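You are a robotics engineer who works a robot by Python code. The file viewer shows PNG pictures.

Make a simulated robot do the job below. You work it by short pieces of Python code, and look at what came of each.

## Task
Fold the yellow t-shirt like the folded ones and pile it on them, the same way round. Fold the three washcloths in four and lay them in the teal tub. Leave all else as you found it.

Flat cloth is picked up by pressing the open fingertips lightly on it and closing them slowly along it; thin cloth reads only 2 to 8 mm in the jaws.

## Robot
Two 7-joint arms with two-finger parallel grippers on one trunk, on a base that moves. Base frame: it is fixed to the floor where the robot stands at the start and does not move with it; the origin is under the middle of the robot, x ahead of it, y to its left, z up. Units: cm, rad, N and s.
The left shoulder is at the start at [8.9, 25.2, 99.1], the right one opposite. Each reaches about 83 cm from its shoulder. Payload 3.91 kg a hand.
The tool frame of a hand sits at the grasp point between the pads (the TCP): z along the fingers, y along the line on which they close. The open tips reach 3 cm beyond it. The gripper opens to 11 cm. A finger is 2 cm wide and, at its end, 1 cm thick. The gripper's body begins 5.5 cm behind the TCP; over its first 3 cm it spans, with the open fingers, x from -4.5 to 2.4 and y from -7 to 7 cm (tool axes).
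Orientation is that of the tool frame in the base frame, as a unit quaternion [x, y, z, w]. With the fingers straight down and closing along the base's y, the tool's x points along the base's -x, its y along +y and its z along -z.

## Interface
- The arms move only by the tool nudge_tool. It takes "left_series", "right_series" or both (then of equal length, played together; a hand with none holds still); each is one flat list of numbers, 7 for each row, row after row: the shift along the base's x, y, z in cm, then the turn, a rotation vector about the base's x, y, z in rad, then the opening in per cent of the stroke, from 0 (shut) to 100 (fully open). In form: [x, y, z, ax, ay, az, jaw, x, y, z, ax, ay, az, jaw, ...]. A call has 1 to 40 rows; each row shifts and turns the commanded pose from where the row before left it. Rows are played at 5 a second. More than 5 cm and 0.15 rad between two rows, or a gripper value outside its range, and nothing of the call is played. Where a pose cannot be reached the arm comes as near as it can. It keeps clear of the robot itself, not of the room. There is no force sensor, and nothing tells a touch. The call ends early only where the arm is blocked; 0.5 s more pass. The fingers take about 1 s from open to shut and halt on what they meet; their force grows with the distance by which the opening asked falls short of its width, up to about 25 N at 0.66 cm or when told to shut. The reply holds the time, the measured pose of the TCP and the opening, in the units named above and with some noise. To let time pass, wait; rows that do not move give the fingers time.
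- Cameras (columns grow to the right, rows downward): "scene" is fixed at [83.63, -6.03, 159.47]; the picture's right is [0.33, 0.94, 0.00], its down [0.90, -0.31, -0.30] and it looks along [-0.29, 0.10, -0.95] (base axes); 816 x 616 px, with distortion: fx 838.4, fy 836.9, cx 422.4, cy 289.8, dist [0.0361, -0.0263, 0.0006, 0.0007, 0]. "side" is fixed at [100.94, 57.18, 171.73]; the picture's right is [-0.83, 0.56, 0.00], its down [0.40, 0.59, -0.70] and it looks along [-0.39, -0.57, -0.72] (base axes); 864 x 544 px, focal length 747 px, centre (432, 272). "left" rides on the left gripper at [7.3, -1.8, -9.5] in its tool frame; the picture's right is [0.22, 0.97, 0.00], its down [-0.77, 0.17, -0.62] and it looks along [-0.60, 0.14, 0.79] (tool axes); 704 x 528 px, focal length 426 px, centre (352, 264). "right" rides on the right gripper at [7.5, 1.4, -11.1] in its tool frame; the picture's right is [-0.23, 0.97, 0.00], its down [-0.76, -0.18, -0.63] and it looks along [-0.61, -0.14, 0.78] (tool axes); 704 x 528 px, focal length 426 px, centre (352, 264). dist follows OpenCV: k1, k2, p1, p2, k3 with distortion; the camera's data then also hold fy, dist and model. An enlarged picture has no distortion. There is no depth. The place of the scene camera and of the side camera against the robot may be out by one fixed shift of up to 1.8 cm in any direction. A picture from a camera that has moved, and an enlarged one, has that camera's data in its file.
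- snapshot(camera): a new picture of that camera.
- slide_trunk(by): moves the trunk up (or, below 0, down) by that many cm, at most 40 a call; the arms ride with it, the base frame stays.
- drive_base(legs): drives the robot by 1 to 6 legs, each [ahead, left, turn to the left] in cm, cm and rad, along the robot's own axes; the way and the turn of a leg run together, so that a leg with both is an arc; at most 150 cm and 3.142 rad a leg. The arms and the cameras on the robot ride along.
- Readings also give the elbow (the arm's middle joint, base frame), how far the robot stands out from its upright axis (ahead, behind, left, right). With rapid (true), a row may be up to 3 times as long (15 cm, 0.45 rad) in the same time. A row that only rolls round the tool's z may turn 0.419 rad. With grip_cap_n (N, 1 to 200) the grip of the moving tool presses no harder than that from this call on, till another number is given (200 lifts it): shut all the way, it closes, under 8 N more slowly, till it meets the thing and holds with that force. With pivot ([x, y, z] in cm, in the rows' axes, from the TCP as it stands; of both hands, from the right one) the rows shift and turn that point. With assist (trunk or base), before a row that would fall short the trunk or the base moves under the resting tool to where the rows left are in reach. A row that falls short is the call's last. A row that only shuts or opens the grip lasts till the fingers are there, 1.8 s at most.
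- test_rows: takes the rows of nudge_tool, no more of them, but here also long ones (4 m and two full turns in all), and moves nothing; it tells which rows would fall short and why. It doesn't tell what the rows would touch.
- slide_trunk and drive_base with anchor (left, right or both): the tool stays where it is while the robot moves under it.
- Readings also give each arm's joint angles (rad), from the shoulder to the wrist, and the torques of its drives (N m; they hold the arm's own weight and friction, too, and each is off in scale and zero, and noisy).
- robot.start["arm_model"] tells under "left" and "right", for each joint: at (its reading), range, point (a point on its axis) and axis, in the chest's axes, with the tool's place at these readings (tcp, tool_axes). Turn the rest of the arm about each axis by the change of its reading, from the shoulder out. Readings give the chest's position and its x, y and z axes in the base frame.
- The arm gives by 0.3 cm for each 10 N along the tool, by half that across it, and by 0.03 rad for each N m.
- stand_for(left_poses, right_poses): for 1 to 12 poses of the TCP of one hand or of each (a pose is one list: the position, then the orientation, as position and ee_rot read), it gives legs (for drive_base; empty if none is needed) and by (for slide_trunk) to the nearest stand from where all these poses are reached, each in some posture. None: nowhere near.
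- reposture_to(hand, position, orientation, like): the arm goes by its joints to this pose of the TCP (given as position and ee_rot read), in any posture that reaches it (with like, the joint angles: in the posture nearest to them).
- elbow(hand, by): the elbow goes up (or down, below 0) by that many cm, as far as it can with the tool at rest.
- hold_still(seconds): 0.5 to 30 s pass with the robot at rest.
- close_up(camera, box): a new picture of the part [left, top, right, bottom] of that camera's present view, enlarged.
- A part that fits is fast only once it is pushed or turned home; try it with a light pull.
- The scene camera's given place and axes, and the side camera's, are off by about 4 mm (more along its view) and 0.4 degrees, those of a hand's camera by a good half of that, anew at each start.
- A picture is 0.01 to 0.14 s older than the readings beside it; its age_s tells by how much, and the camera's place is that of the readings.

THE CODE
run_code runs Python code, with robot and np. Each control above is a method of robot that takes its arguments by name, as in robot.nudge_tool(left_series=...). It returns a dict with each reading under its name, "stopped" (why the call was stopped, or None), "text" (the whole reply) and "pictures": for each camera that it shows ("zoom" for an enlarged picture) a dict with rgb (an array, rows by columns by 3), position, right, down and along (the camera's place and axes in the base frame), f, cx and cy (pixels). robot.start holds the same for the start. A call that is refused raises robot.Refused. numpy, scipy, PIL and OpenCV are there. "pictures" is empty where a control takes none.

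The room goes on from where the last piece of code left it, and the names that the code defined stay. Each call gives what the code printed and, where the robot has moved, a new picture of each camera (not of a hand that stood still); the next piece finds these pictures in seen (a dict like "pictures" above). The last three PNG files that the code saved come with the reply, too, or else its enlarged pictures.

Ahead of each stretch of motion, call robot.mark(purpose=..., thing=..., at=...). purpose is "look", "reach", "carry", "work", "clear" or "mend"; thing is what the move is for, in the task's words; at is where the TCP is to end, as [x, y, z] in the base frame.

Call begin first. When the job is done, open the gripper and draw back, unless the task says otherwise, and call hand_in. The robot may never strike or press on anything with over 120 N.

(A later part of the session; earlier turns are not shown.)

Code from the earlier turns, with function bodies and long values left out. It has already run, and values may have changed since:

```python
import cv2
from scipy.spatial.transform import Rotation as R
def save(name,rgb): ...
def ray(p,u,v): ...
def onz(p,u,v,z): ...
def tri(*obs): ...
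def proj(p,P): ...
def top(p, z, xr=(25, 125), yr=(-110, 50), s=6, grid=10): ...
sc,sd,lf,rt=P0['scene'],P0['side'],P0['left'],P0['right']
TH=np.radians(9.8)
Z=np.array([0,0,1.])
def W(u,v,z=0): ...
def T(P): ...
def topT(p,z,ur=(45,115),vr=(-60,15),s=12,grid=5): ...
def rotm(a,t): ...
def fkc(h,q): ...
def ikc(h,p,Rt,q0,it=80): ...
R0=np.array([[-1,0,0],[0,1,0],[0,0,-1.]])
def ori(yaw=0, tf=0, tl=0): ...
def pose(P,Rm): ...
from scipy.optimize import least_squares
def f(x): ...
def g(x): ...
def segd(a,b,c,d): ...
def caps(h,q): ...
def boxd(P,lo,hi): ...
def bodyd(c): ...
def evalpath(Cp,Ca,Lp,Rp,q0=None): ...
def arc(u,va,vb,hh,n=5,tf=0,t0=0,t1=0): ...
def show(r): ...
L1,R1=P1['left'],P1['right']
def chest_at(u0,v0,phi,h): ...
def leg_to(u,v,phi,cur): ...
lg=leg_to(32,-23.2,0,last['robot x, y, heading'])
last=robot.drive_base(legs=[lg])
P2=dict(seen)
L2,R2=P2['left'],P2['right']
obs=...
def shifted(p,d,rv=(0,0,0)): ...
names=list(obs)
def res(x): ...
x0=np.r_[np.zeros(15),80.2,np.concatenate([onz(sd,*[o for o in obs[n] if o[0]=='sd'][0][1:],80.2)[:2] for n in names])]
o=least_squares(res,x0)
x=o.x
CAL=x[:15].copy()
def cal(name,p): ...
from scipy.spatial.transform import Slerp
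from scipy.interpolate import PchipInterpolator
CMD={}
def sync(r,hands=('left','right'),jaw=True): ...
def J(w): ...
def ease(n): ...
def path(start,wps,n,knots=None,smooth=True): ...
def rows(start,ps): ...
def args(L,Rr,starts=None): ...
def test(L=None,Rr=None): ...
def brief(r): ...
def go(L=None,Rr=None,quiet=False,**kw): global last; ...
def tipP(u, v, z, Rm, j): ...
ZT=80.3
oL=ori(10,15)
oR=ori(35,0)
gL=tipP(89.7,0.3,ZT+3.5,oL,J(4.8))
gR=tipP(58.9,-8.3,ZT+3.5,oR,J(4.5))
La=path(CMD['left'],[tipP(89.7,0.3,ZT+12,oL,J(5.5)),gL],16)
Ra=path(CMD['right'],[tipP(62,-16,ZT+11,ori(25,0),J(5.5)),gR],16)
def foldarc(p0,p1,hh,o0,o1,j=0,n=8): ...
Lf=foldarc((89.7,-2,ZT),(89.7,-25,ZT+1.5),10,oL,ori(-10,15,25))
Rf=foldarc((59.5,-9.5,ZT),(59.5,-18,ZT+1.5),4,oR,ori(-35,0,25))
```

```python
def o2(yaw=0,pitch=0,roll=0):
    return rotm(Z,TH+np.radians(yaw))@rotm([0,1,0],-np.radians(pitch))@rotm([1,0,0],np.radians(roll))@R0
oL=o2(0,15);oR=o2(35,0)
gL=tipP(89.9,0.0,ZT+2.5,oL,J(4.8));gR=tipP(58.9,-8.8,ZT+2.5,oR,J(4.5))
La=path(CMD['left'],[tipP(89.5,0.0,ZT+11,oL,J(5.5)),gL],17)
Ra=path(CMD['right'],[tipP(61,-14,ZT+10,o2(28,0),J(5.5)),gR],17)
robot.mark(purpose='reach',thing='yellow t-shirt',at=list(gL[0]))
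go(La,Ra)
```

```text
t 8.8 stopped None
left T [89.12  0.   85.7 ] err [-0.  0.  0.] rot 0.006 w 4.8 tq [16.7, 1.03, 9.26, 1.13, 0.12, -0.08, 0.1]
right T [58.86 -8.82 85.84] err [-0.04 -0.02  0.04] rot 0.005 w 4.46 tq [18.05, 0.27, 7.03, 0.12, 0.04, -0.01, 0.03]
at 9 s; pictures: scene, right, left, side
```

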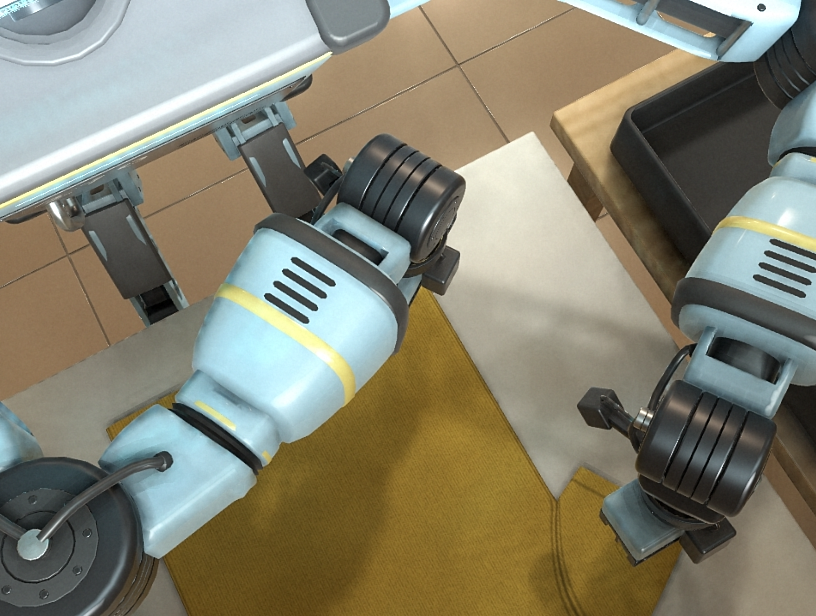

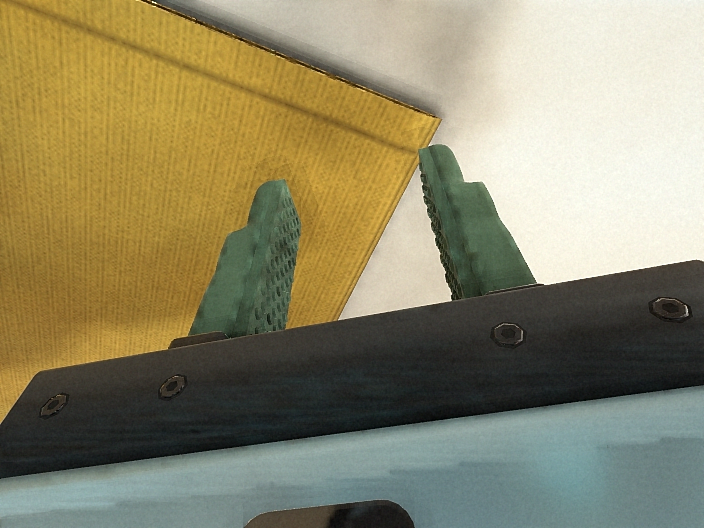

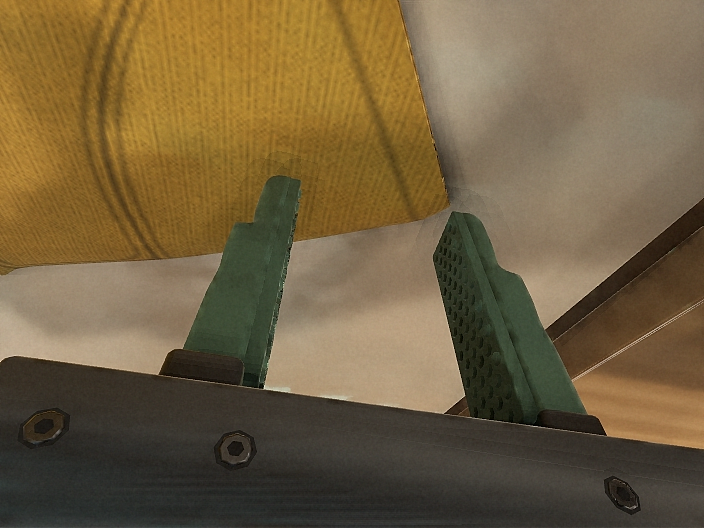

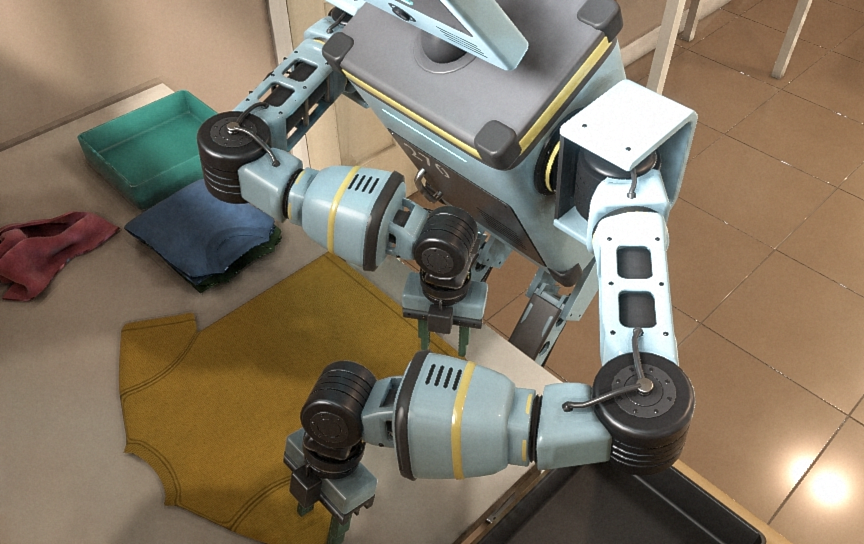

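```python
P3=dict(seen);L3,R3=P3['left'],P3['right']
print('sleeve tip',T(onz(L3,449,205,80.6)),tri((L3,449,205),(L2,423,196)))
print('hem corner',T(onz(R3,441,119,80.6)),tri((R3,441,119),(R1,659,162)))
def meas(h,r=None):
    r=r or last
    return np.array(r[h+'_position'],float),R.from_quat(r[h+'_ee_rot']).as_matrix(),r[h+'_gripper_width']
def overlay(p,h,target=None,zs=80.5,r=None,k=1):
    im=np.ascontiguousarray(p['rgb'].copy())
    P,Rm,w=meas(h,r)
    def rect(P,Rm,w,col,z=None):
        for sg in(-1,1):
            q=np.array([P+Rm@[a,sg*(w/2+b),3] for a,b in[(-.7,0),(.7,0),(.7,1),(-.7,1)]])
            if z is not None:q[:,2]=z
            cv2.polylines(im,[np.round(proj(p,q)).astype(np.int32)],True,col,1)
    rect(P,Rm,w,(255,0,0))
    if target is None:rect(P,Rm,w,(0,0,255),zs)
    else:rect(target[0],target[1],target[2]*.11,(0,0,255),zs)
    return im
save('a.png',overlay(L3,'left'));save('b.png',overlay(R3,'right'))
r=robot.close_up(camera='right',box=[330,60,500,190]);save('c.png',r['pictures']['zoom']['rgb'])
```

```text
sleeve tip [90.63  3.06 80.6 ] (array([88.49, 18.23, 80.96]), [0.01, 0.01])
hem corner [55.98 -6.2  80.6 ] (array([56.11,  3.34, 80.98]), [0.06, 0.06])
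at 9 s; pictures: a.png, b.png, c.png
```

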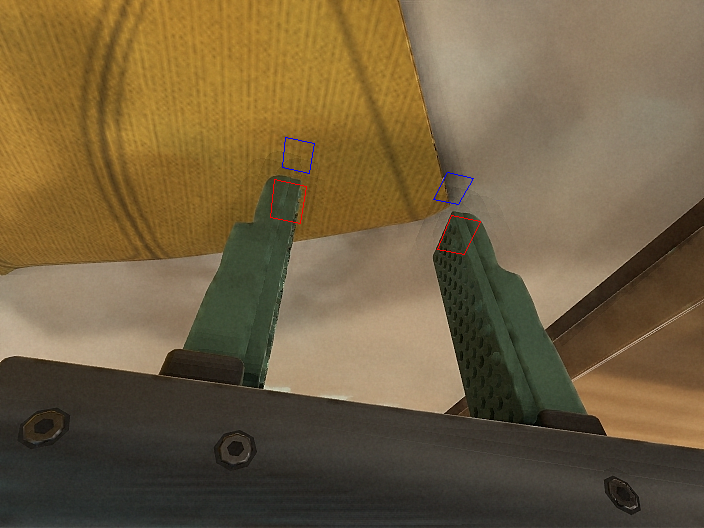

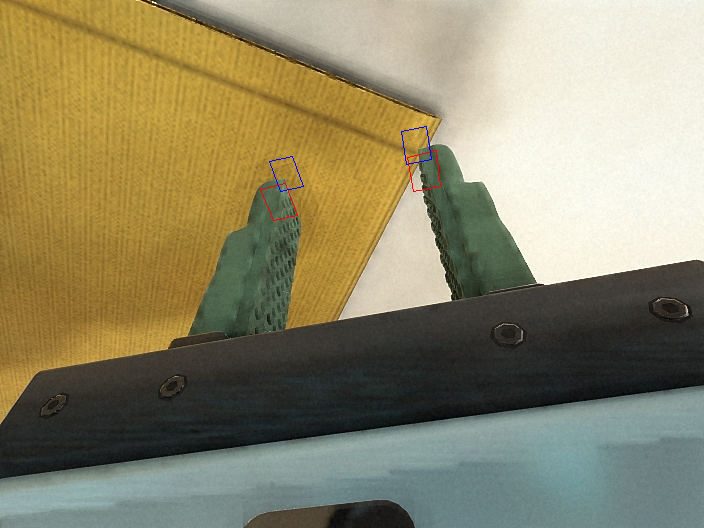

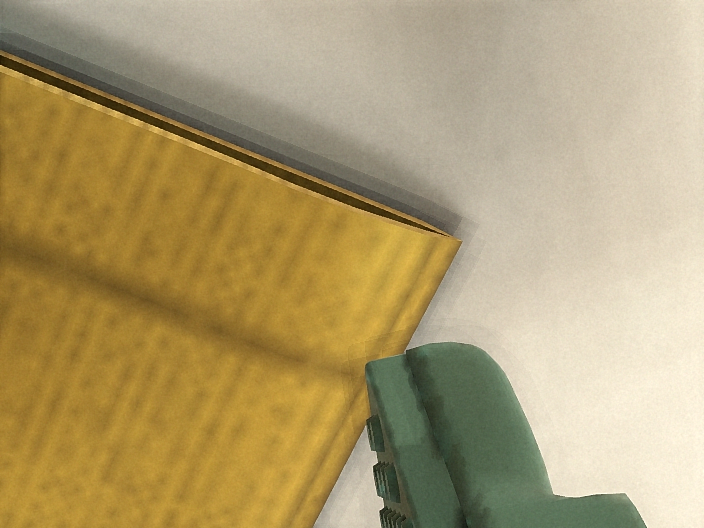

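```python
def jac(h,r):
    q=r[h+'_joint angles'];x,Rx,pts,axs=fkc(h,q);Ca=np.array(r['chest axes']).T
    return Ca@np.cross(axs,x-pts).T/100
def force(h,r,r0):
    dt=np.array(r[h+'_joint torques'])-np.array(r0[h+'_joint torques'])
    return T(-np.linalg.lstsq(jac(h,r).T,dt,rcond=None)[0])
gL=tipP(90.1,-0.6,81.3,oL,J(4.8));gR=tipP(58.6,-9.2,81.3,oR,J(4.5))
go(path(CMD['left'],[gL],3),path(CMD['right'],[gR],3));rf=last
def dz(h,d,j=None): p=CMD[h];return (p[0]+[0,0,d],p[1],p[2] if j is None else j)
for k in range(3):
    go([dz('left',-.3)],[dz('right',-.3)],quiet=True)
    print(k,[(h,round(CMD[h][0][2],2),round(last[h+'_position'][2]-CMD[h][0][2],2),force(h,last,rf)) for h in('left','right')])
    if max(force(h,last,rf)[2] for h in('left','right'))>5:break
```

```text
t 9.8 stopped None
left T [89.28 -0.59 84.21] err [-0.04  0.01  0.01] rot 0.007 w 4.8 tq [16.25, 1.43, 9.22, 1.33, 0.06, -0.17, 0.0]
right T [58.62 -9.25 84.29] err [ 0.02 -0.05 -0.01] rot 0.005 w 4.46 tq [17.67, 0.12, 6.76, 0.23, -0.01, -0.09, 0.04]
0 [('left', 83.9, -0.03, array([-1.1 ,  1.19,  0.07])), ('right', 84.0, 0.05, array([ 0.27, -0.15,  0.83]))]
1 [('left', 83.6, 0.09, array([ 0.78, -0.19,  1.01])), ('right', 83.7, 0.07, array([ 0.75, -1.81,  1.36]))]
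2 [('left', 83.3, 0.32, array([-1.89,  1.68,  6.8 ])), ('right', 83.4, 0.06, array([ 0.85, -1.47,  0.93]))]
at 11 s; pictures: scene, right, left, side
```

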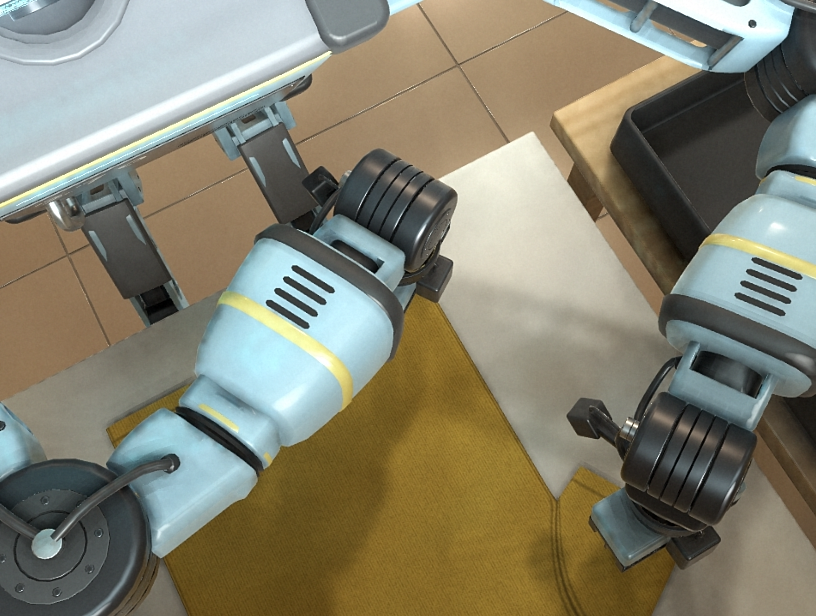

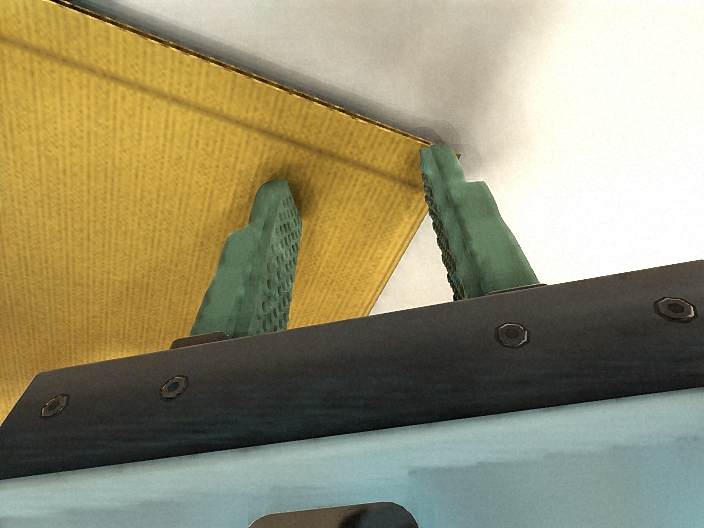

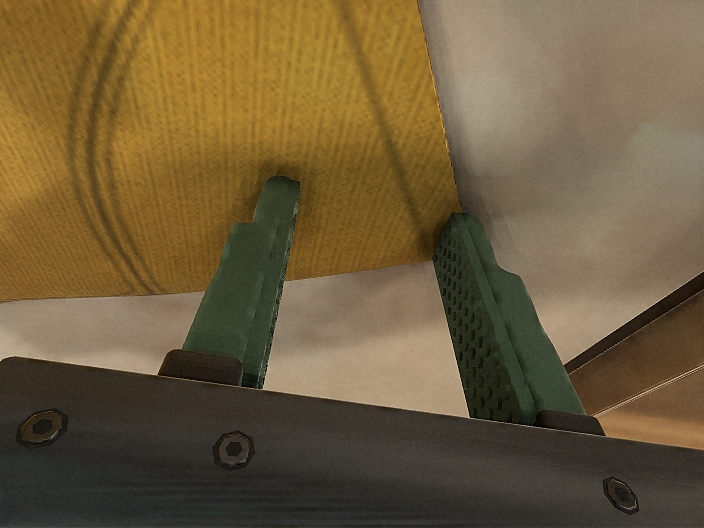

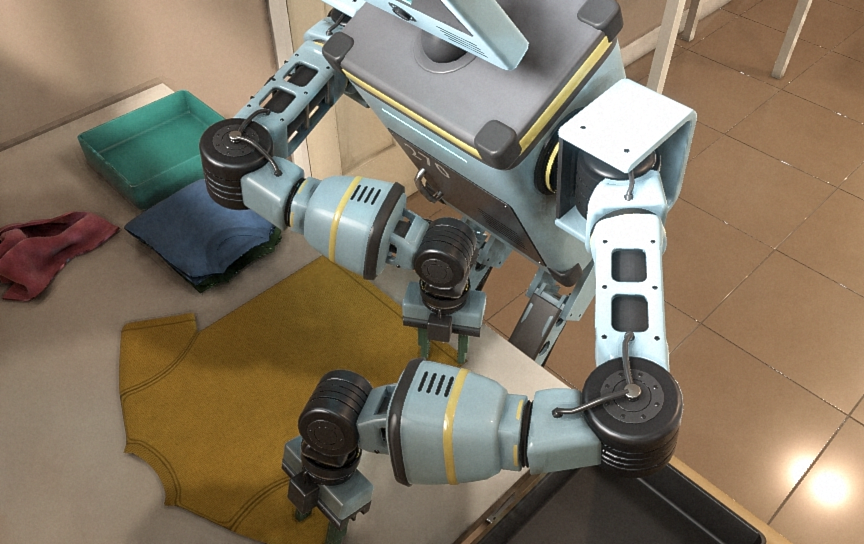

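```python
for k in range(3):
    go(None,[dz('right',-.22)],quiet=True)
    print(k,[(h,round(CMD[h][0][2],2),round(last[h+'_position'][2]-CMD[h][0][2],2),force(h,last,rf)) for h in('left','right')])
    if force('right',last,rf)[2]>3:break
```

```text
0 [('left', 83.3, 0.32, array([-1.51,  1.43,  5.54])), ('right', 83.18, 0.06, array([ 0.51, -1.23,  1.01]))]
1 [('left', 83.3, 0.32, array([-1.77,  1.27,  6.39])), ('right', 82.96, 0.1, array([-0.13, -0.39,  1.95]))]
2 [('left', 83.3, 0.32, array([-0.7 ,  0.91,  5.72])), ('right', 82.74, 0.27, array([ 1.09, -2.41, 10.35]))]
at 13 s; pictures: scene, right, side
```

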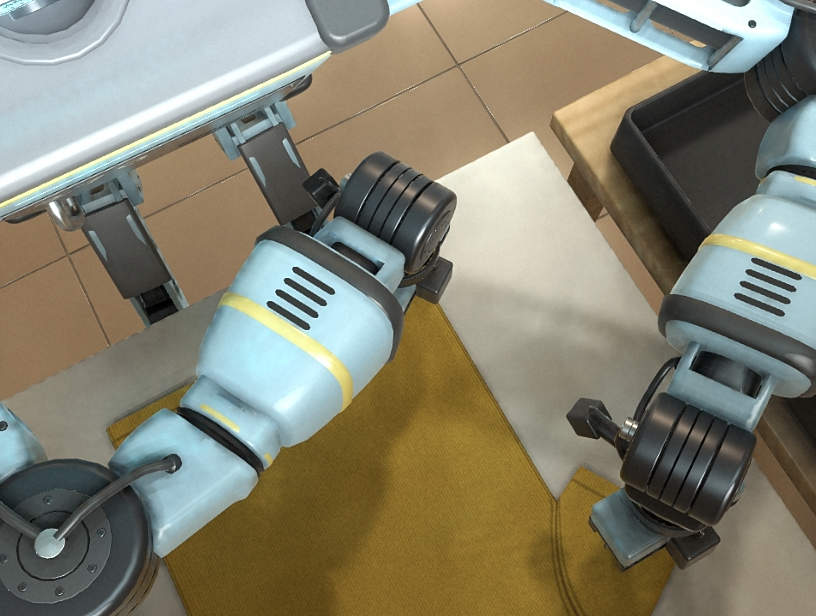

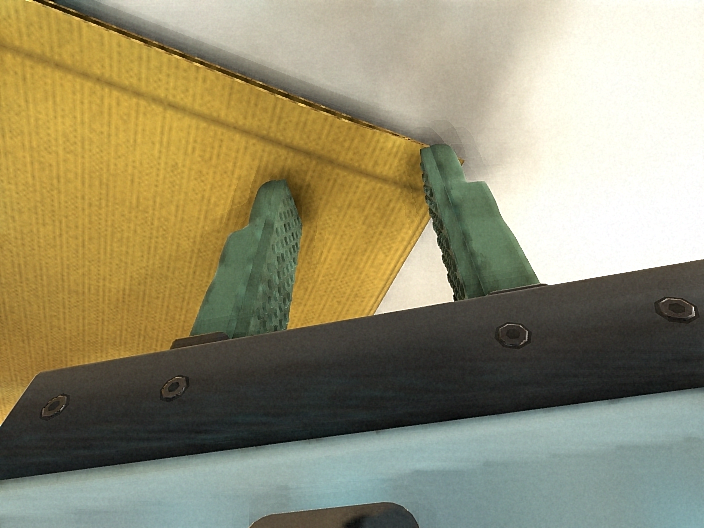

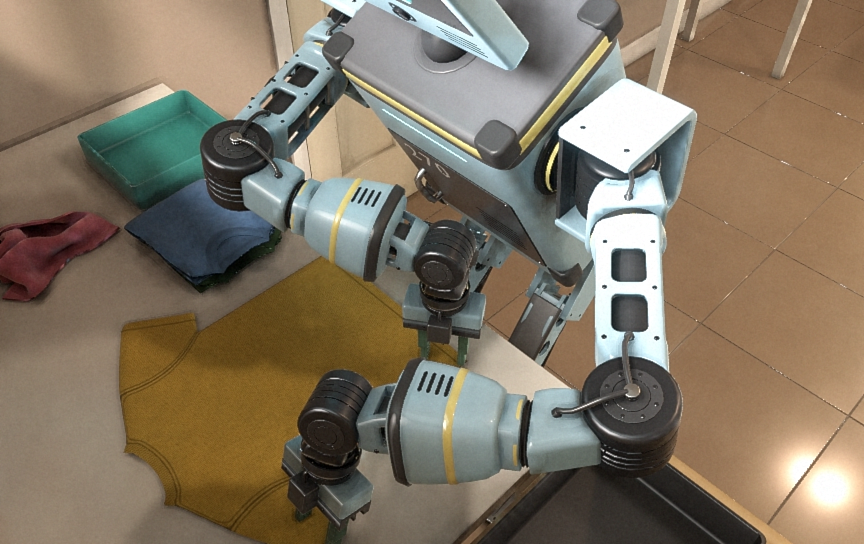

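```python
def closing(h,shift,n=10,up=0.,extra=2):
    p,Rm,j=CMD[h]
    out=[(p+np.array(shift)*k/n+[0,0,up],Rm,j*(1-k/n)) for k in range(1,n+1)]
    return out+[out[-1]]*extra
robot.mark(purpose='work',thing='yellow t-shirt',at=list(CMD['left'][0]))
go(closing('left',-oL[:,1]*2.0,up=.12),closing('right',-oR[:,1]*1.9,up=.13))
print([force(h,last,rf) for h in('left','right')])
```

```text
t 15.3 stopped None
left T [89.23 -2.61 83.61] err [-0.1  -0.01  0.19] rot 0.009 w 0.43 tq [14.86, 0.35, 8.01, 1.3, 0.32, -0.14, 0.05]
right T [ 59.59 -10.67  83.04] err [-0.1   0.09  0.17] rot 0.002 w 0.4 tq [17.2, 0.42, 4.81, -0.24, -0.11, 0.14, -0.03]
[array([-0.84,  1.72,  3.7 ]), array([-0.95,  0.37,  5.01])]
at 15 s; pictures: scene, right, left, side
```

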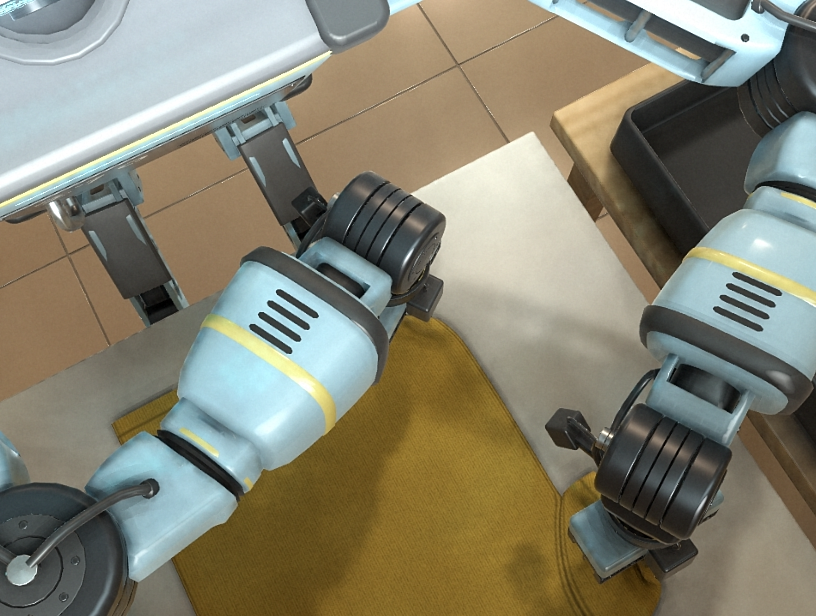

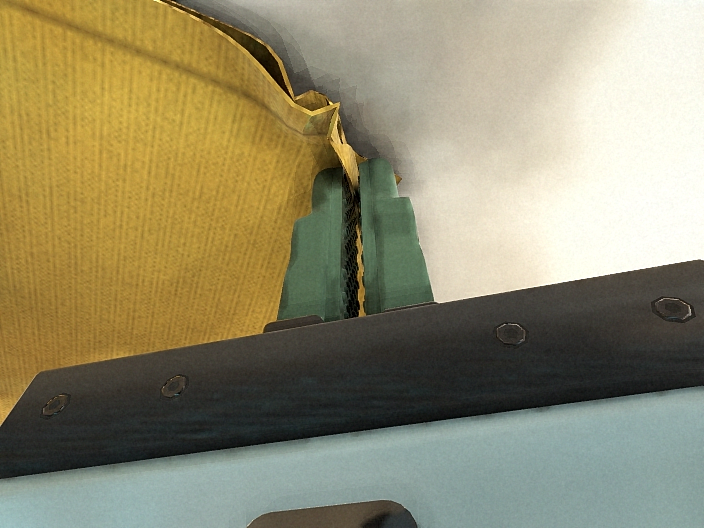

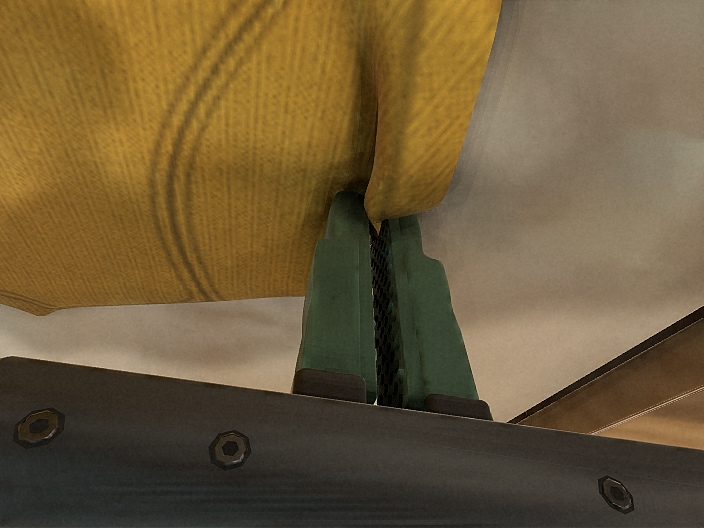

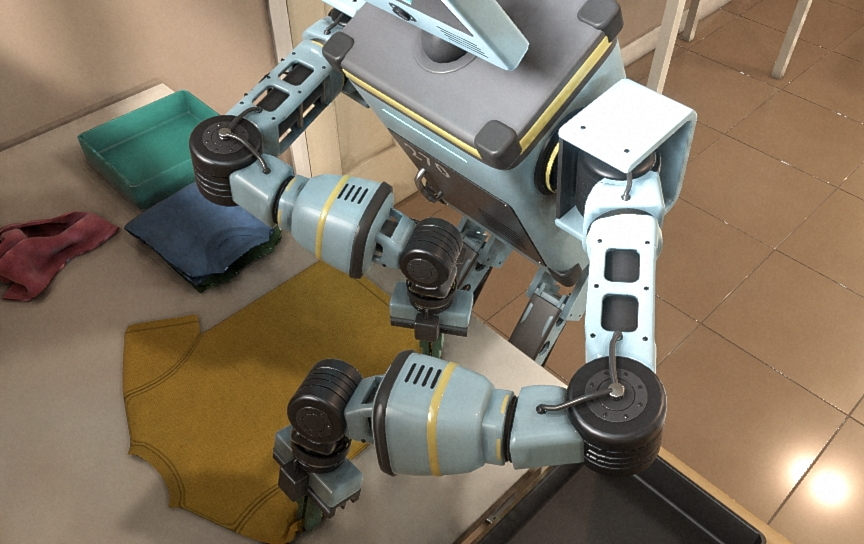

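```python
def tip(h):
    p=CMD[h];return T(p[0]+3*p[1][:,2])
print(tip('left'),tip('right'))
Lw=[tipP(90.0,-4.2,86,o2(0,15,0),0),tipP(90.0,-9,90,o2(0,15,5),0),tipP(90.0,-14.5,91,o2(0,15,10),0)]
Rw=[tipP(59.5,-11.0,82,o2(25,0,0),0),tipP(59.5,-12.2,83.4,o2(12,0,5),0),tipP(59.5,-14,83.8,o2(0,0,12),0)]
La=path(CMD['left'],Lw,10,[0,.35,.7,1]);Ra=path(CMD['right'],Rw,10,[0,.35,.7,1])
Le=tipP(90,-24,82,o2(0,15,30),0);Re=tipP(59.5,-17,81.5,o2(-25,0,35),0)
test(La+[Le],Ra+[Re])
robot.mark(purpose='work',thing='yellow t-shirt',at=list(Le[0]))
go(La,Ra)
```

```text
[90.1  -2.6  80.52] [ 59.69 -10.76  79.87]
TEST: every row is in reach
t 17.9 stopped None
left T [ 89.14 -15.08  93.87] err [-0.09 -0.06  0.02] rot 0.005 w 0.43 tq [17.97, 0.42, 9.52, -0.13, 0.0, 0.02, 0.04]
right T [ 59.43 -14.54  86.8 ] err [-0.07  0.09  0.07] rot 0.005 w 0.4 tq [18.51, -0.59, 6.78, 0.19, 0.07, -0.15, -0.02]
at 18 s; pictures: scene, right, left, side
```

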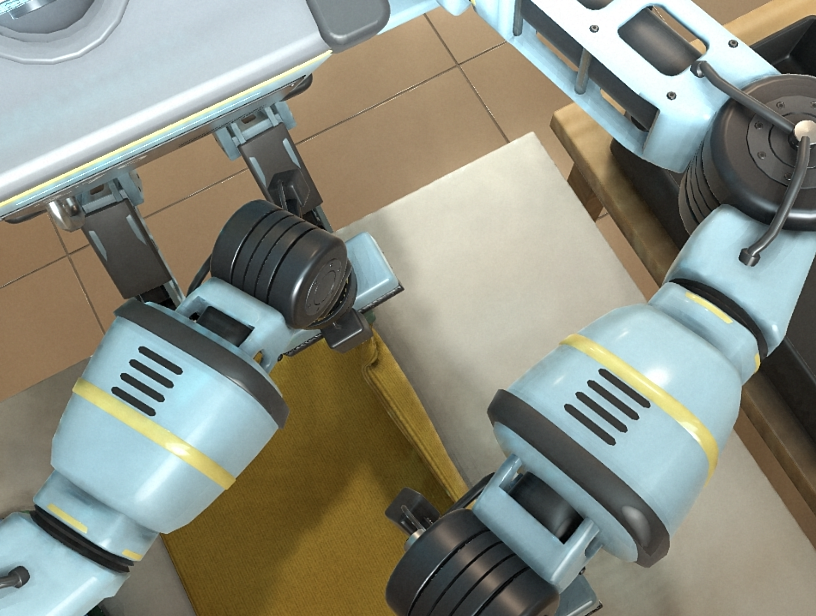

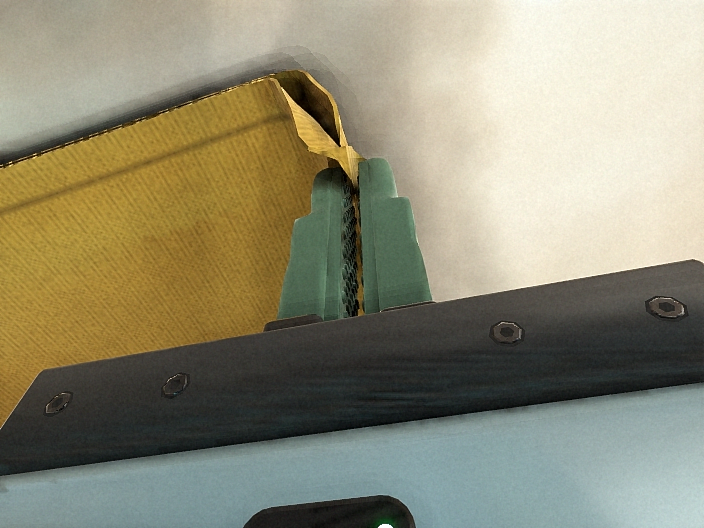

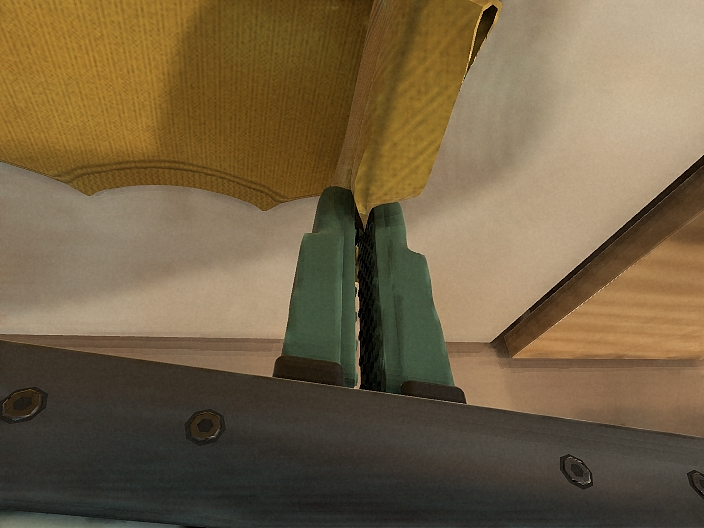

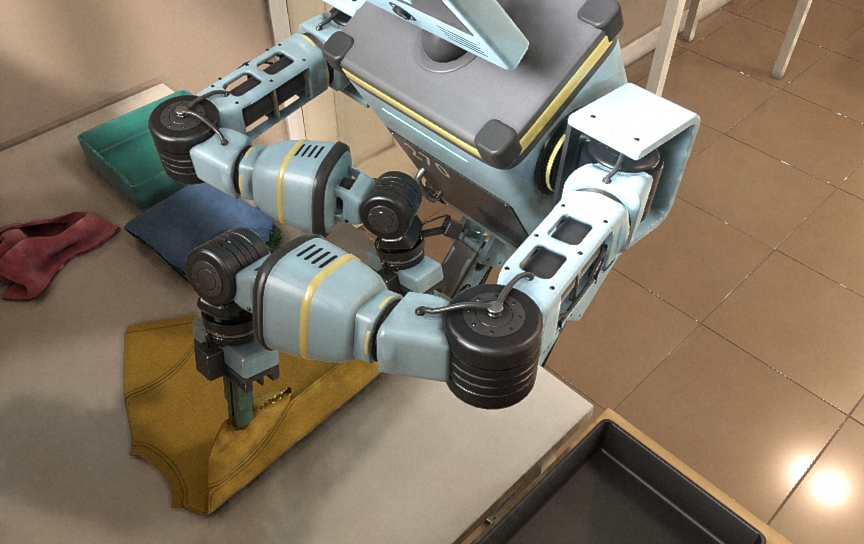

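```python
P4=dict(seen)
print('far corner',T(onz(P4['left'],492,341,80.3)),T(onz(P4['left'],0,334,80.3)))
print('collar',T(onz(P4['left'],264,211,80.6)),T(onz(P4['left'],91,196,80.6)))
print('hem fold',T(onz(P4['right'],300,70,80.5)),T(onz(P4['right'],0,165,80.5)))
save('a.png',topT(cal('scene',P4['scene']),80.6,(45,110),(-55,10),12))
save('b.png',topT(cal('side',P4['side']),80.6,(45,110),(-55,10),12))
r=robot.close_up(camera='side',box=[150,330,400,530]);save('c.png',r['pictures']['zoom']['rgb'])
```

```text
far corner [121.31  12.46  80.3 ] [121.76 -38.54  80.3 ]
collar [101.57 -16.77  80.6 ] [101.73 -27.16  80.6 ]
hem fold [ 55.81 -14.29  80.5 ] [ 55.89 -26.03  80.5 ]
at 18 s; pictures: a.png, b.png, c.png
```

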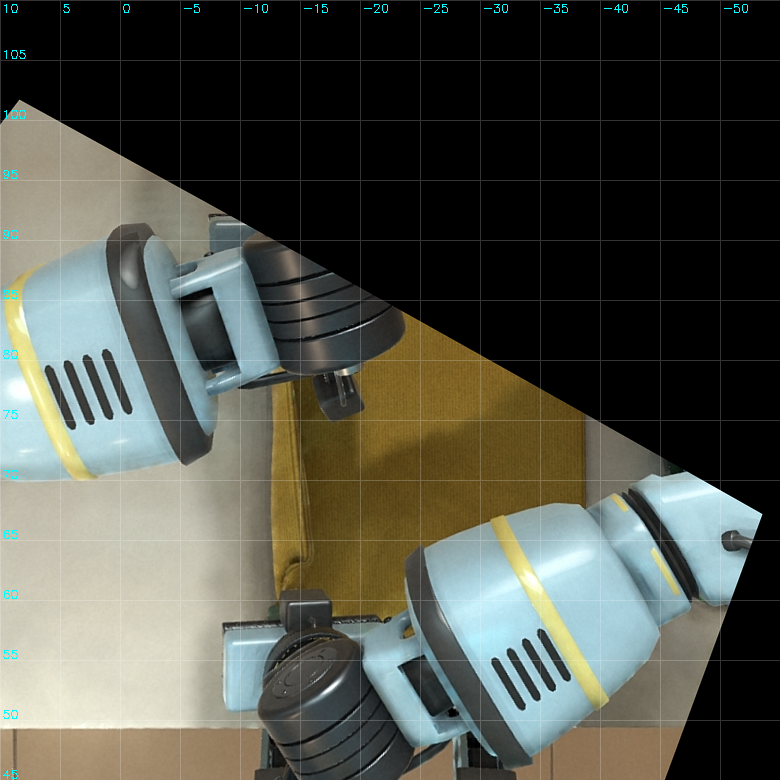

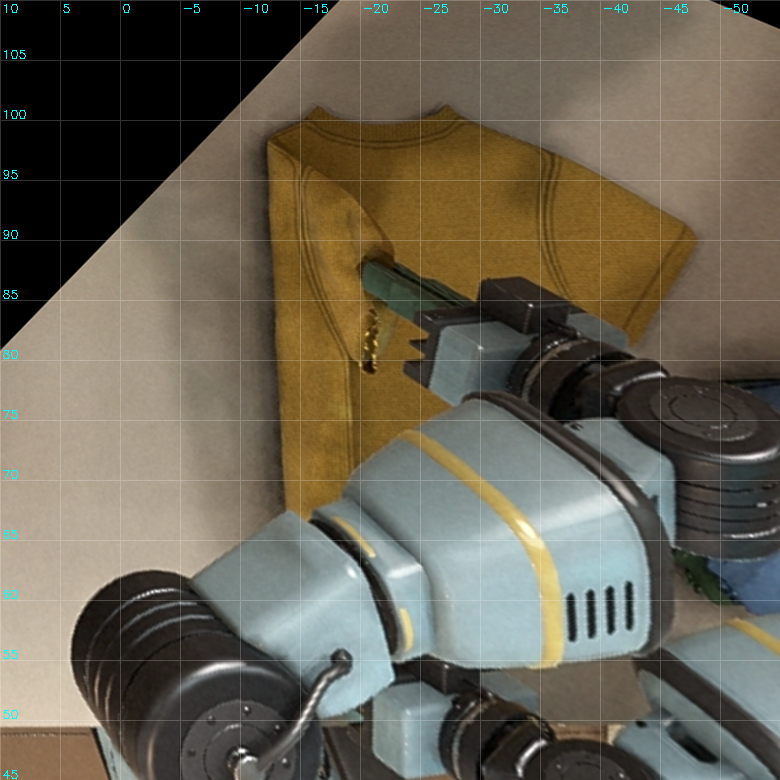

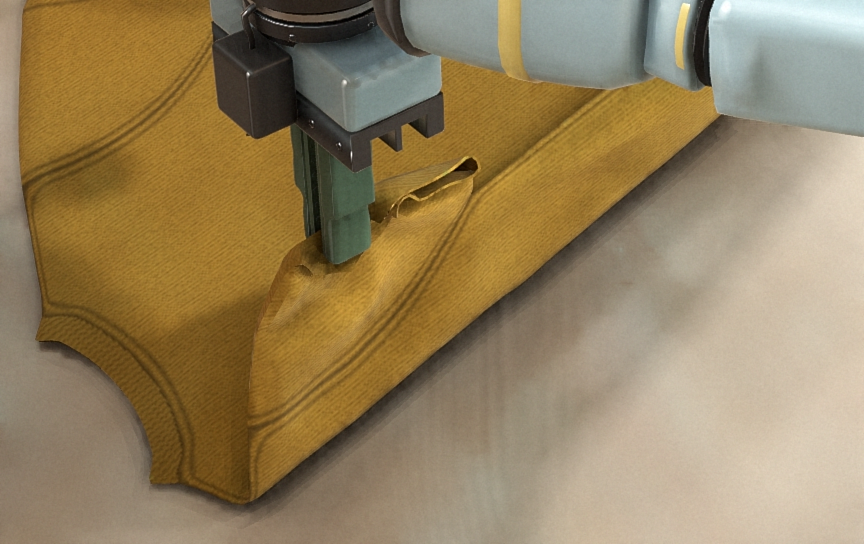

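```python
Lw=[tipP(90.0,-20.0,88,o2(0,15,20),0),tipP(90,-23.3,82.4,o2(0,15,30),0)]
Rw=[tipP(59.5,-15.6,83.0,o2(-12,0,24),0),tipP(59.5,-16.6,81.7,o2(-25,0,35),0)]
La=path(CMD['left'],Lw,10,[0,.5,1]);Ra=path(CMD['right'],Rw,10,[0,.5,1])
go(La,Ra)
```

```text
t 20.8 stopped None
left T [ 89.25 -24.86  84.94] err [-0.08 -0.06  0.03] rot 0.004 w 0.43 tq [18.64, 0.18, 6.84, -0.09, -0.14, 0.27, 0.1]
right T [ 58.76 -18.12  84.24] err [-0.01  0.04  0.08] rot 0.004 w 0.4 tq [16.79, -0.17, 5.06, 2.23, -0.43, -0.27, 0.03]
at 21 s; pictures: scene, right, left, side
```

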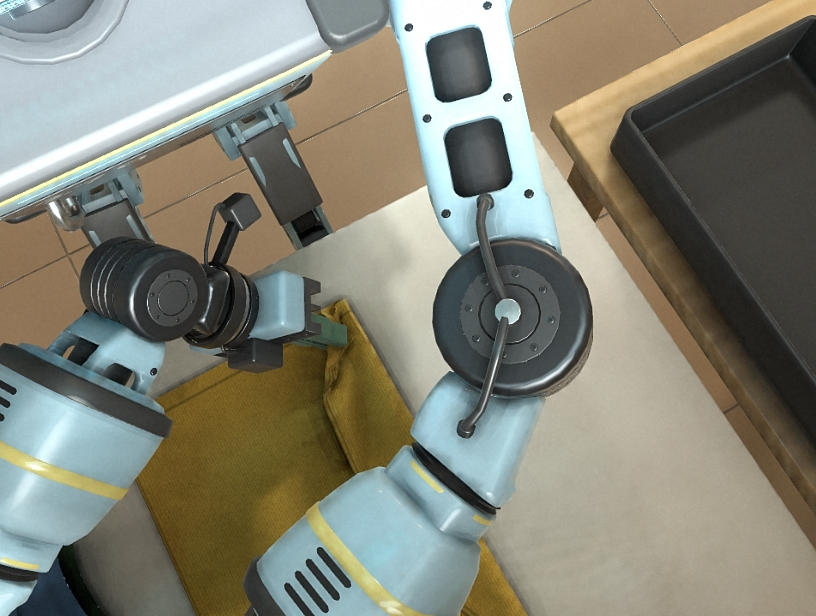

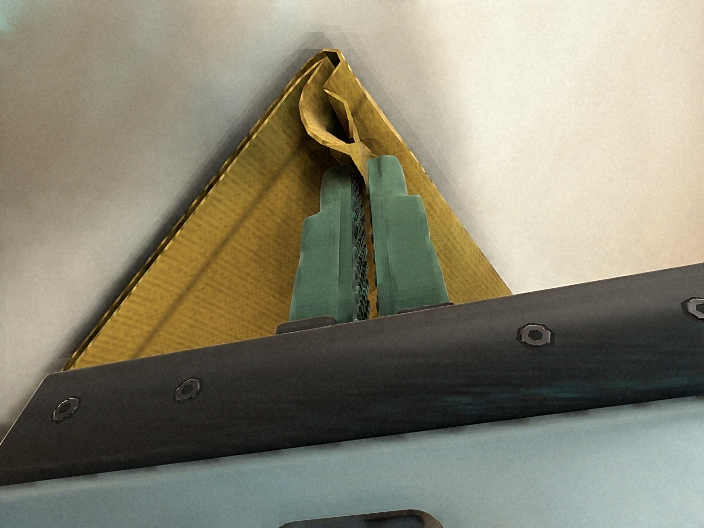

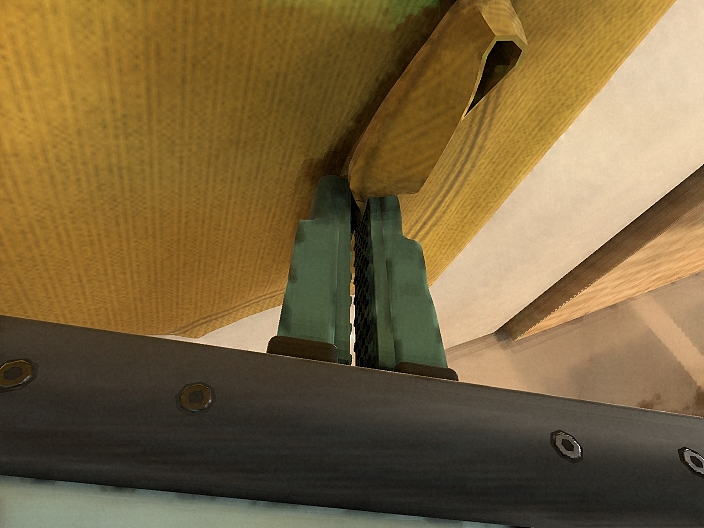

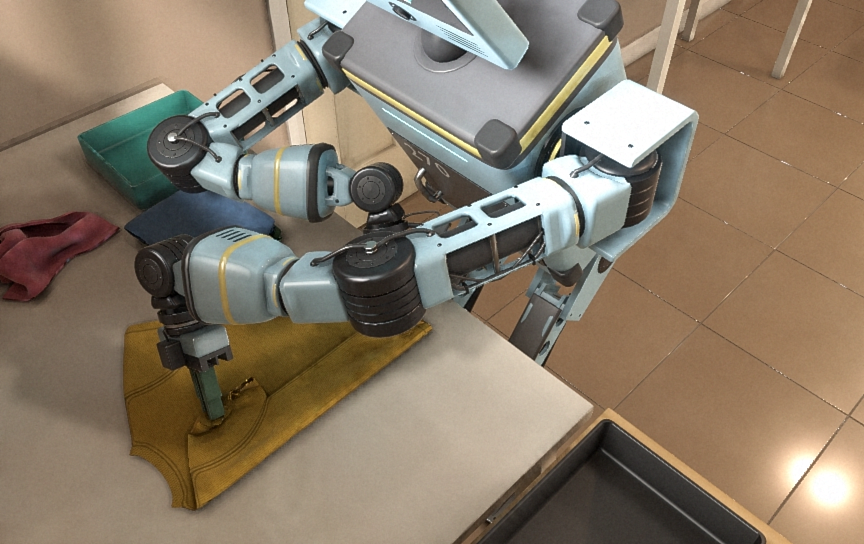

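```python
def views(ur=(45,110),vr=(-55,10),z=80.7,s=11,src=None):
    src=src or seen
    a=topT(cal('scene',src['scene']),z,ur,vr,s);b=topT(cal('side',src['side']),z,ur,vr,s)
    save('v.png',np.hstack([a,b]))
views()
r=robot.close_up(camera='side',box=[150,330,400,530]);save('c.png',r['pictures']['zoom']['rgb'])
```

```text
at 21 s; pictures: v.png, c.png
```

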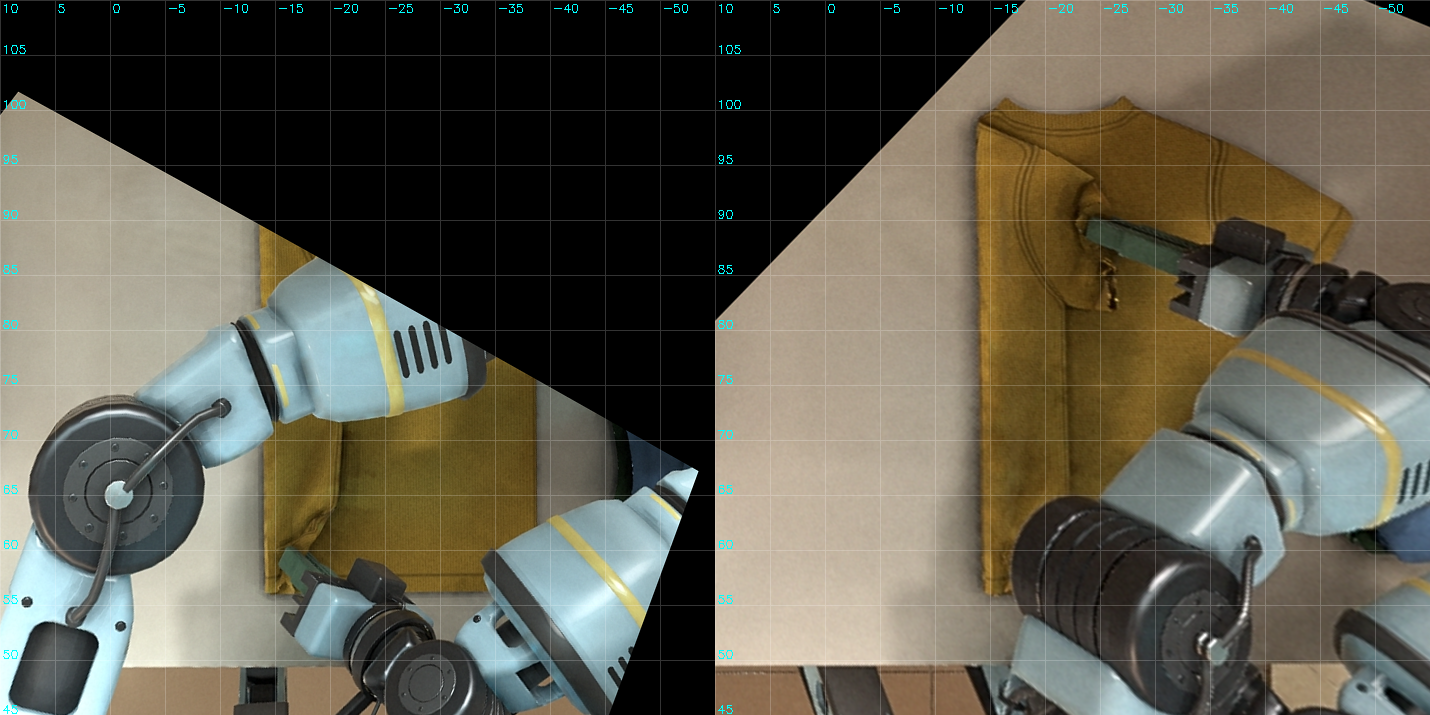

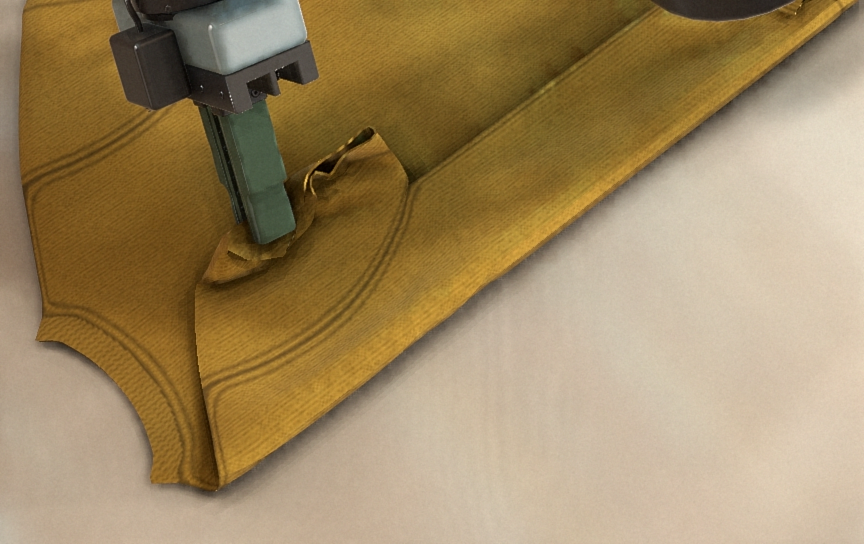

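```python
def off(p,du=0,dv=0,dz_=0,j=None,Rm=None): return (p[0]+W(du,dv,dz_),p[1] if Rm is None else Rm,p[2] if j is None else j)
l0,r0=CMD['left'],CMD['right']
La=path(l0,[off(l0,0,-.8,1.0,J(3.2)),off(l0,0,-2.5,4.5,J(4.5)),off(l0,0,-1,9,J(4.8),o2(0,15,15))],12,[0,.4,.7,1],smooth=False)
Ra=path(r0,[off(r0,0,-.8,1.1,J(3.2)),off(r0,0,-3.5,4.5,J(4.5)),off(r0,0,-10,9,J(4.8),o2(-15,0,20))],12,[0,.4,.7,1],smooth=False)
robot.mark(purpose='clear',thing='yellow t-shirt',at=list(La[-1][0]))
go(La,Ra);views()
```

```text
t 22.8 stopped None
left T [ 89.23 -26.83  87.78] err [-0.1  -1.03 -6.13] rot 0.263 w 3.94 tq [18.71, 0.27, 6.89, -0.32, -0.04, 0.45, 0.09]
right T [ 58.86 -19.36  86.14] err [ 0.09  8.8  -7.02] rot 0.315 w 4.0 tq [16.22, -0.74, 4.74, 2.05, -0.57, -0.17, 0.04]
at 23 s; pictures: scene, right, left, side, v.png
```

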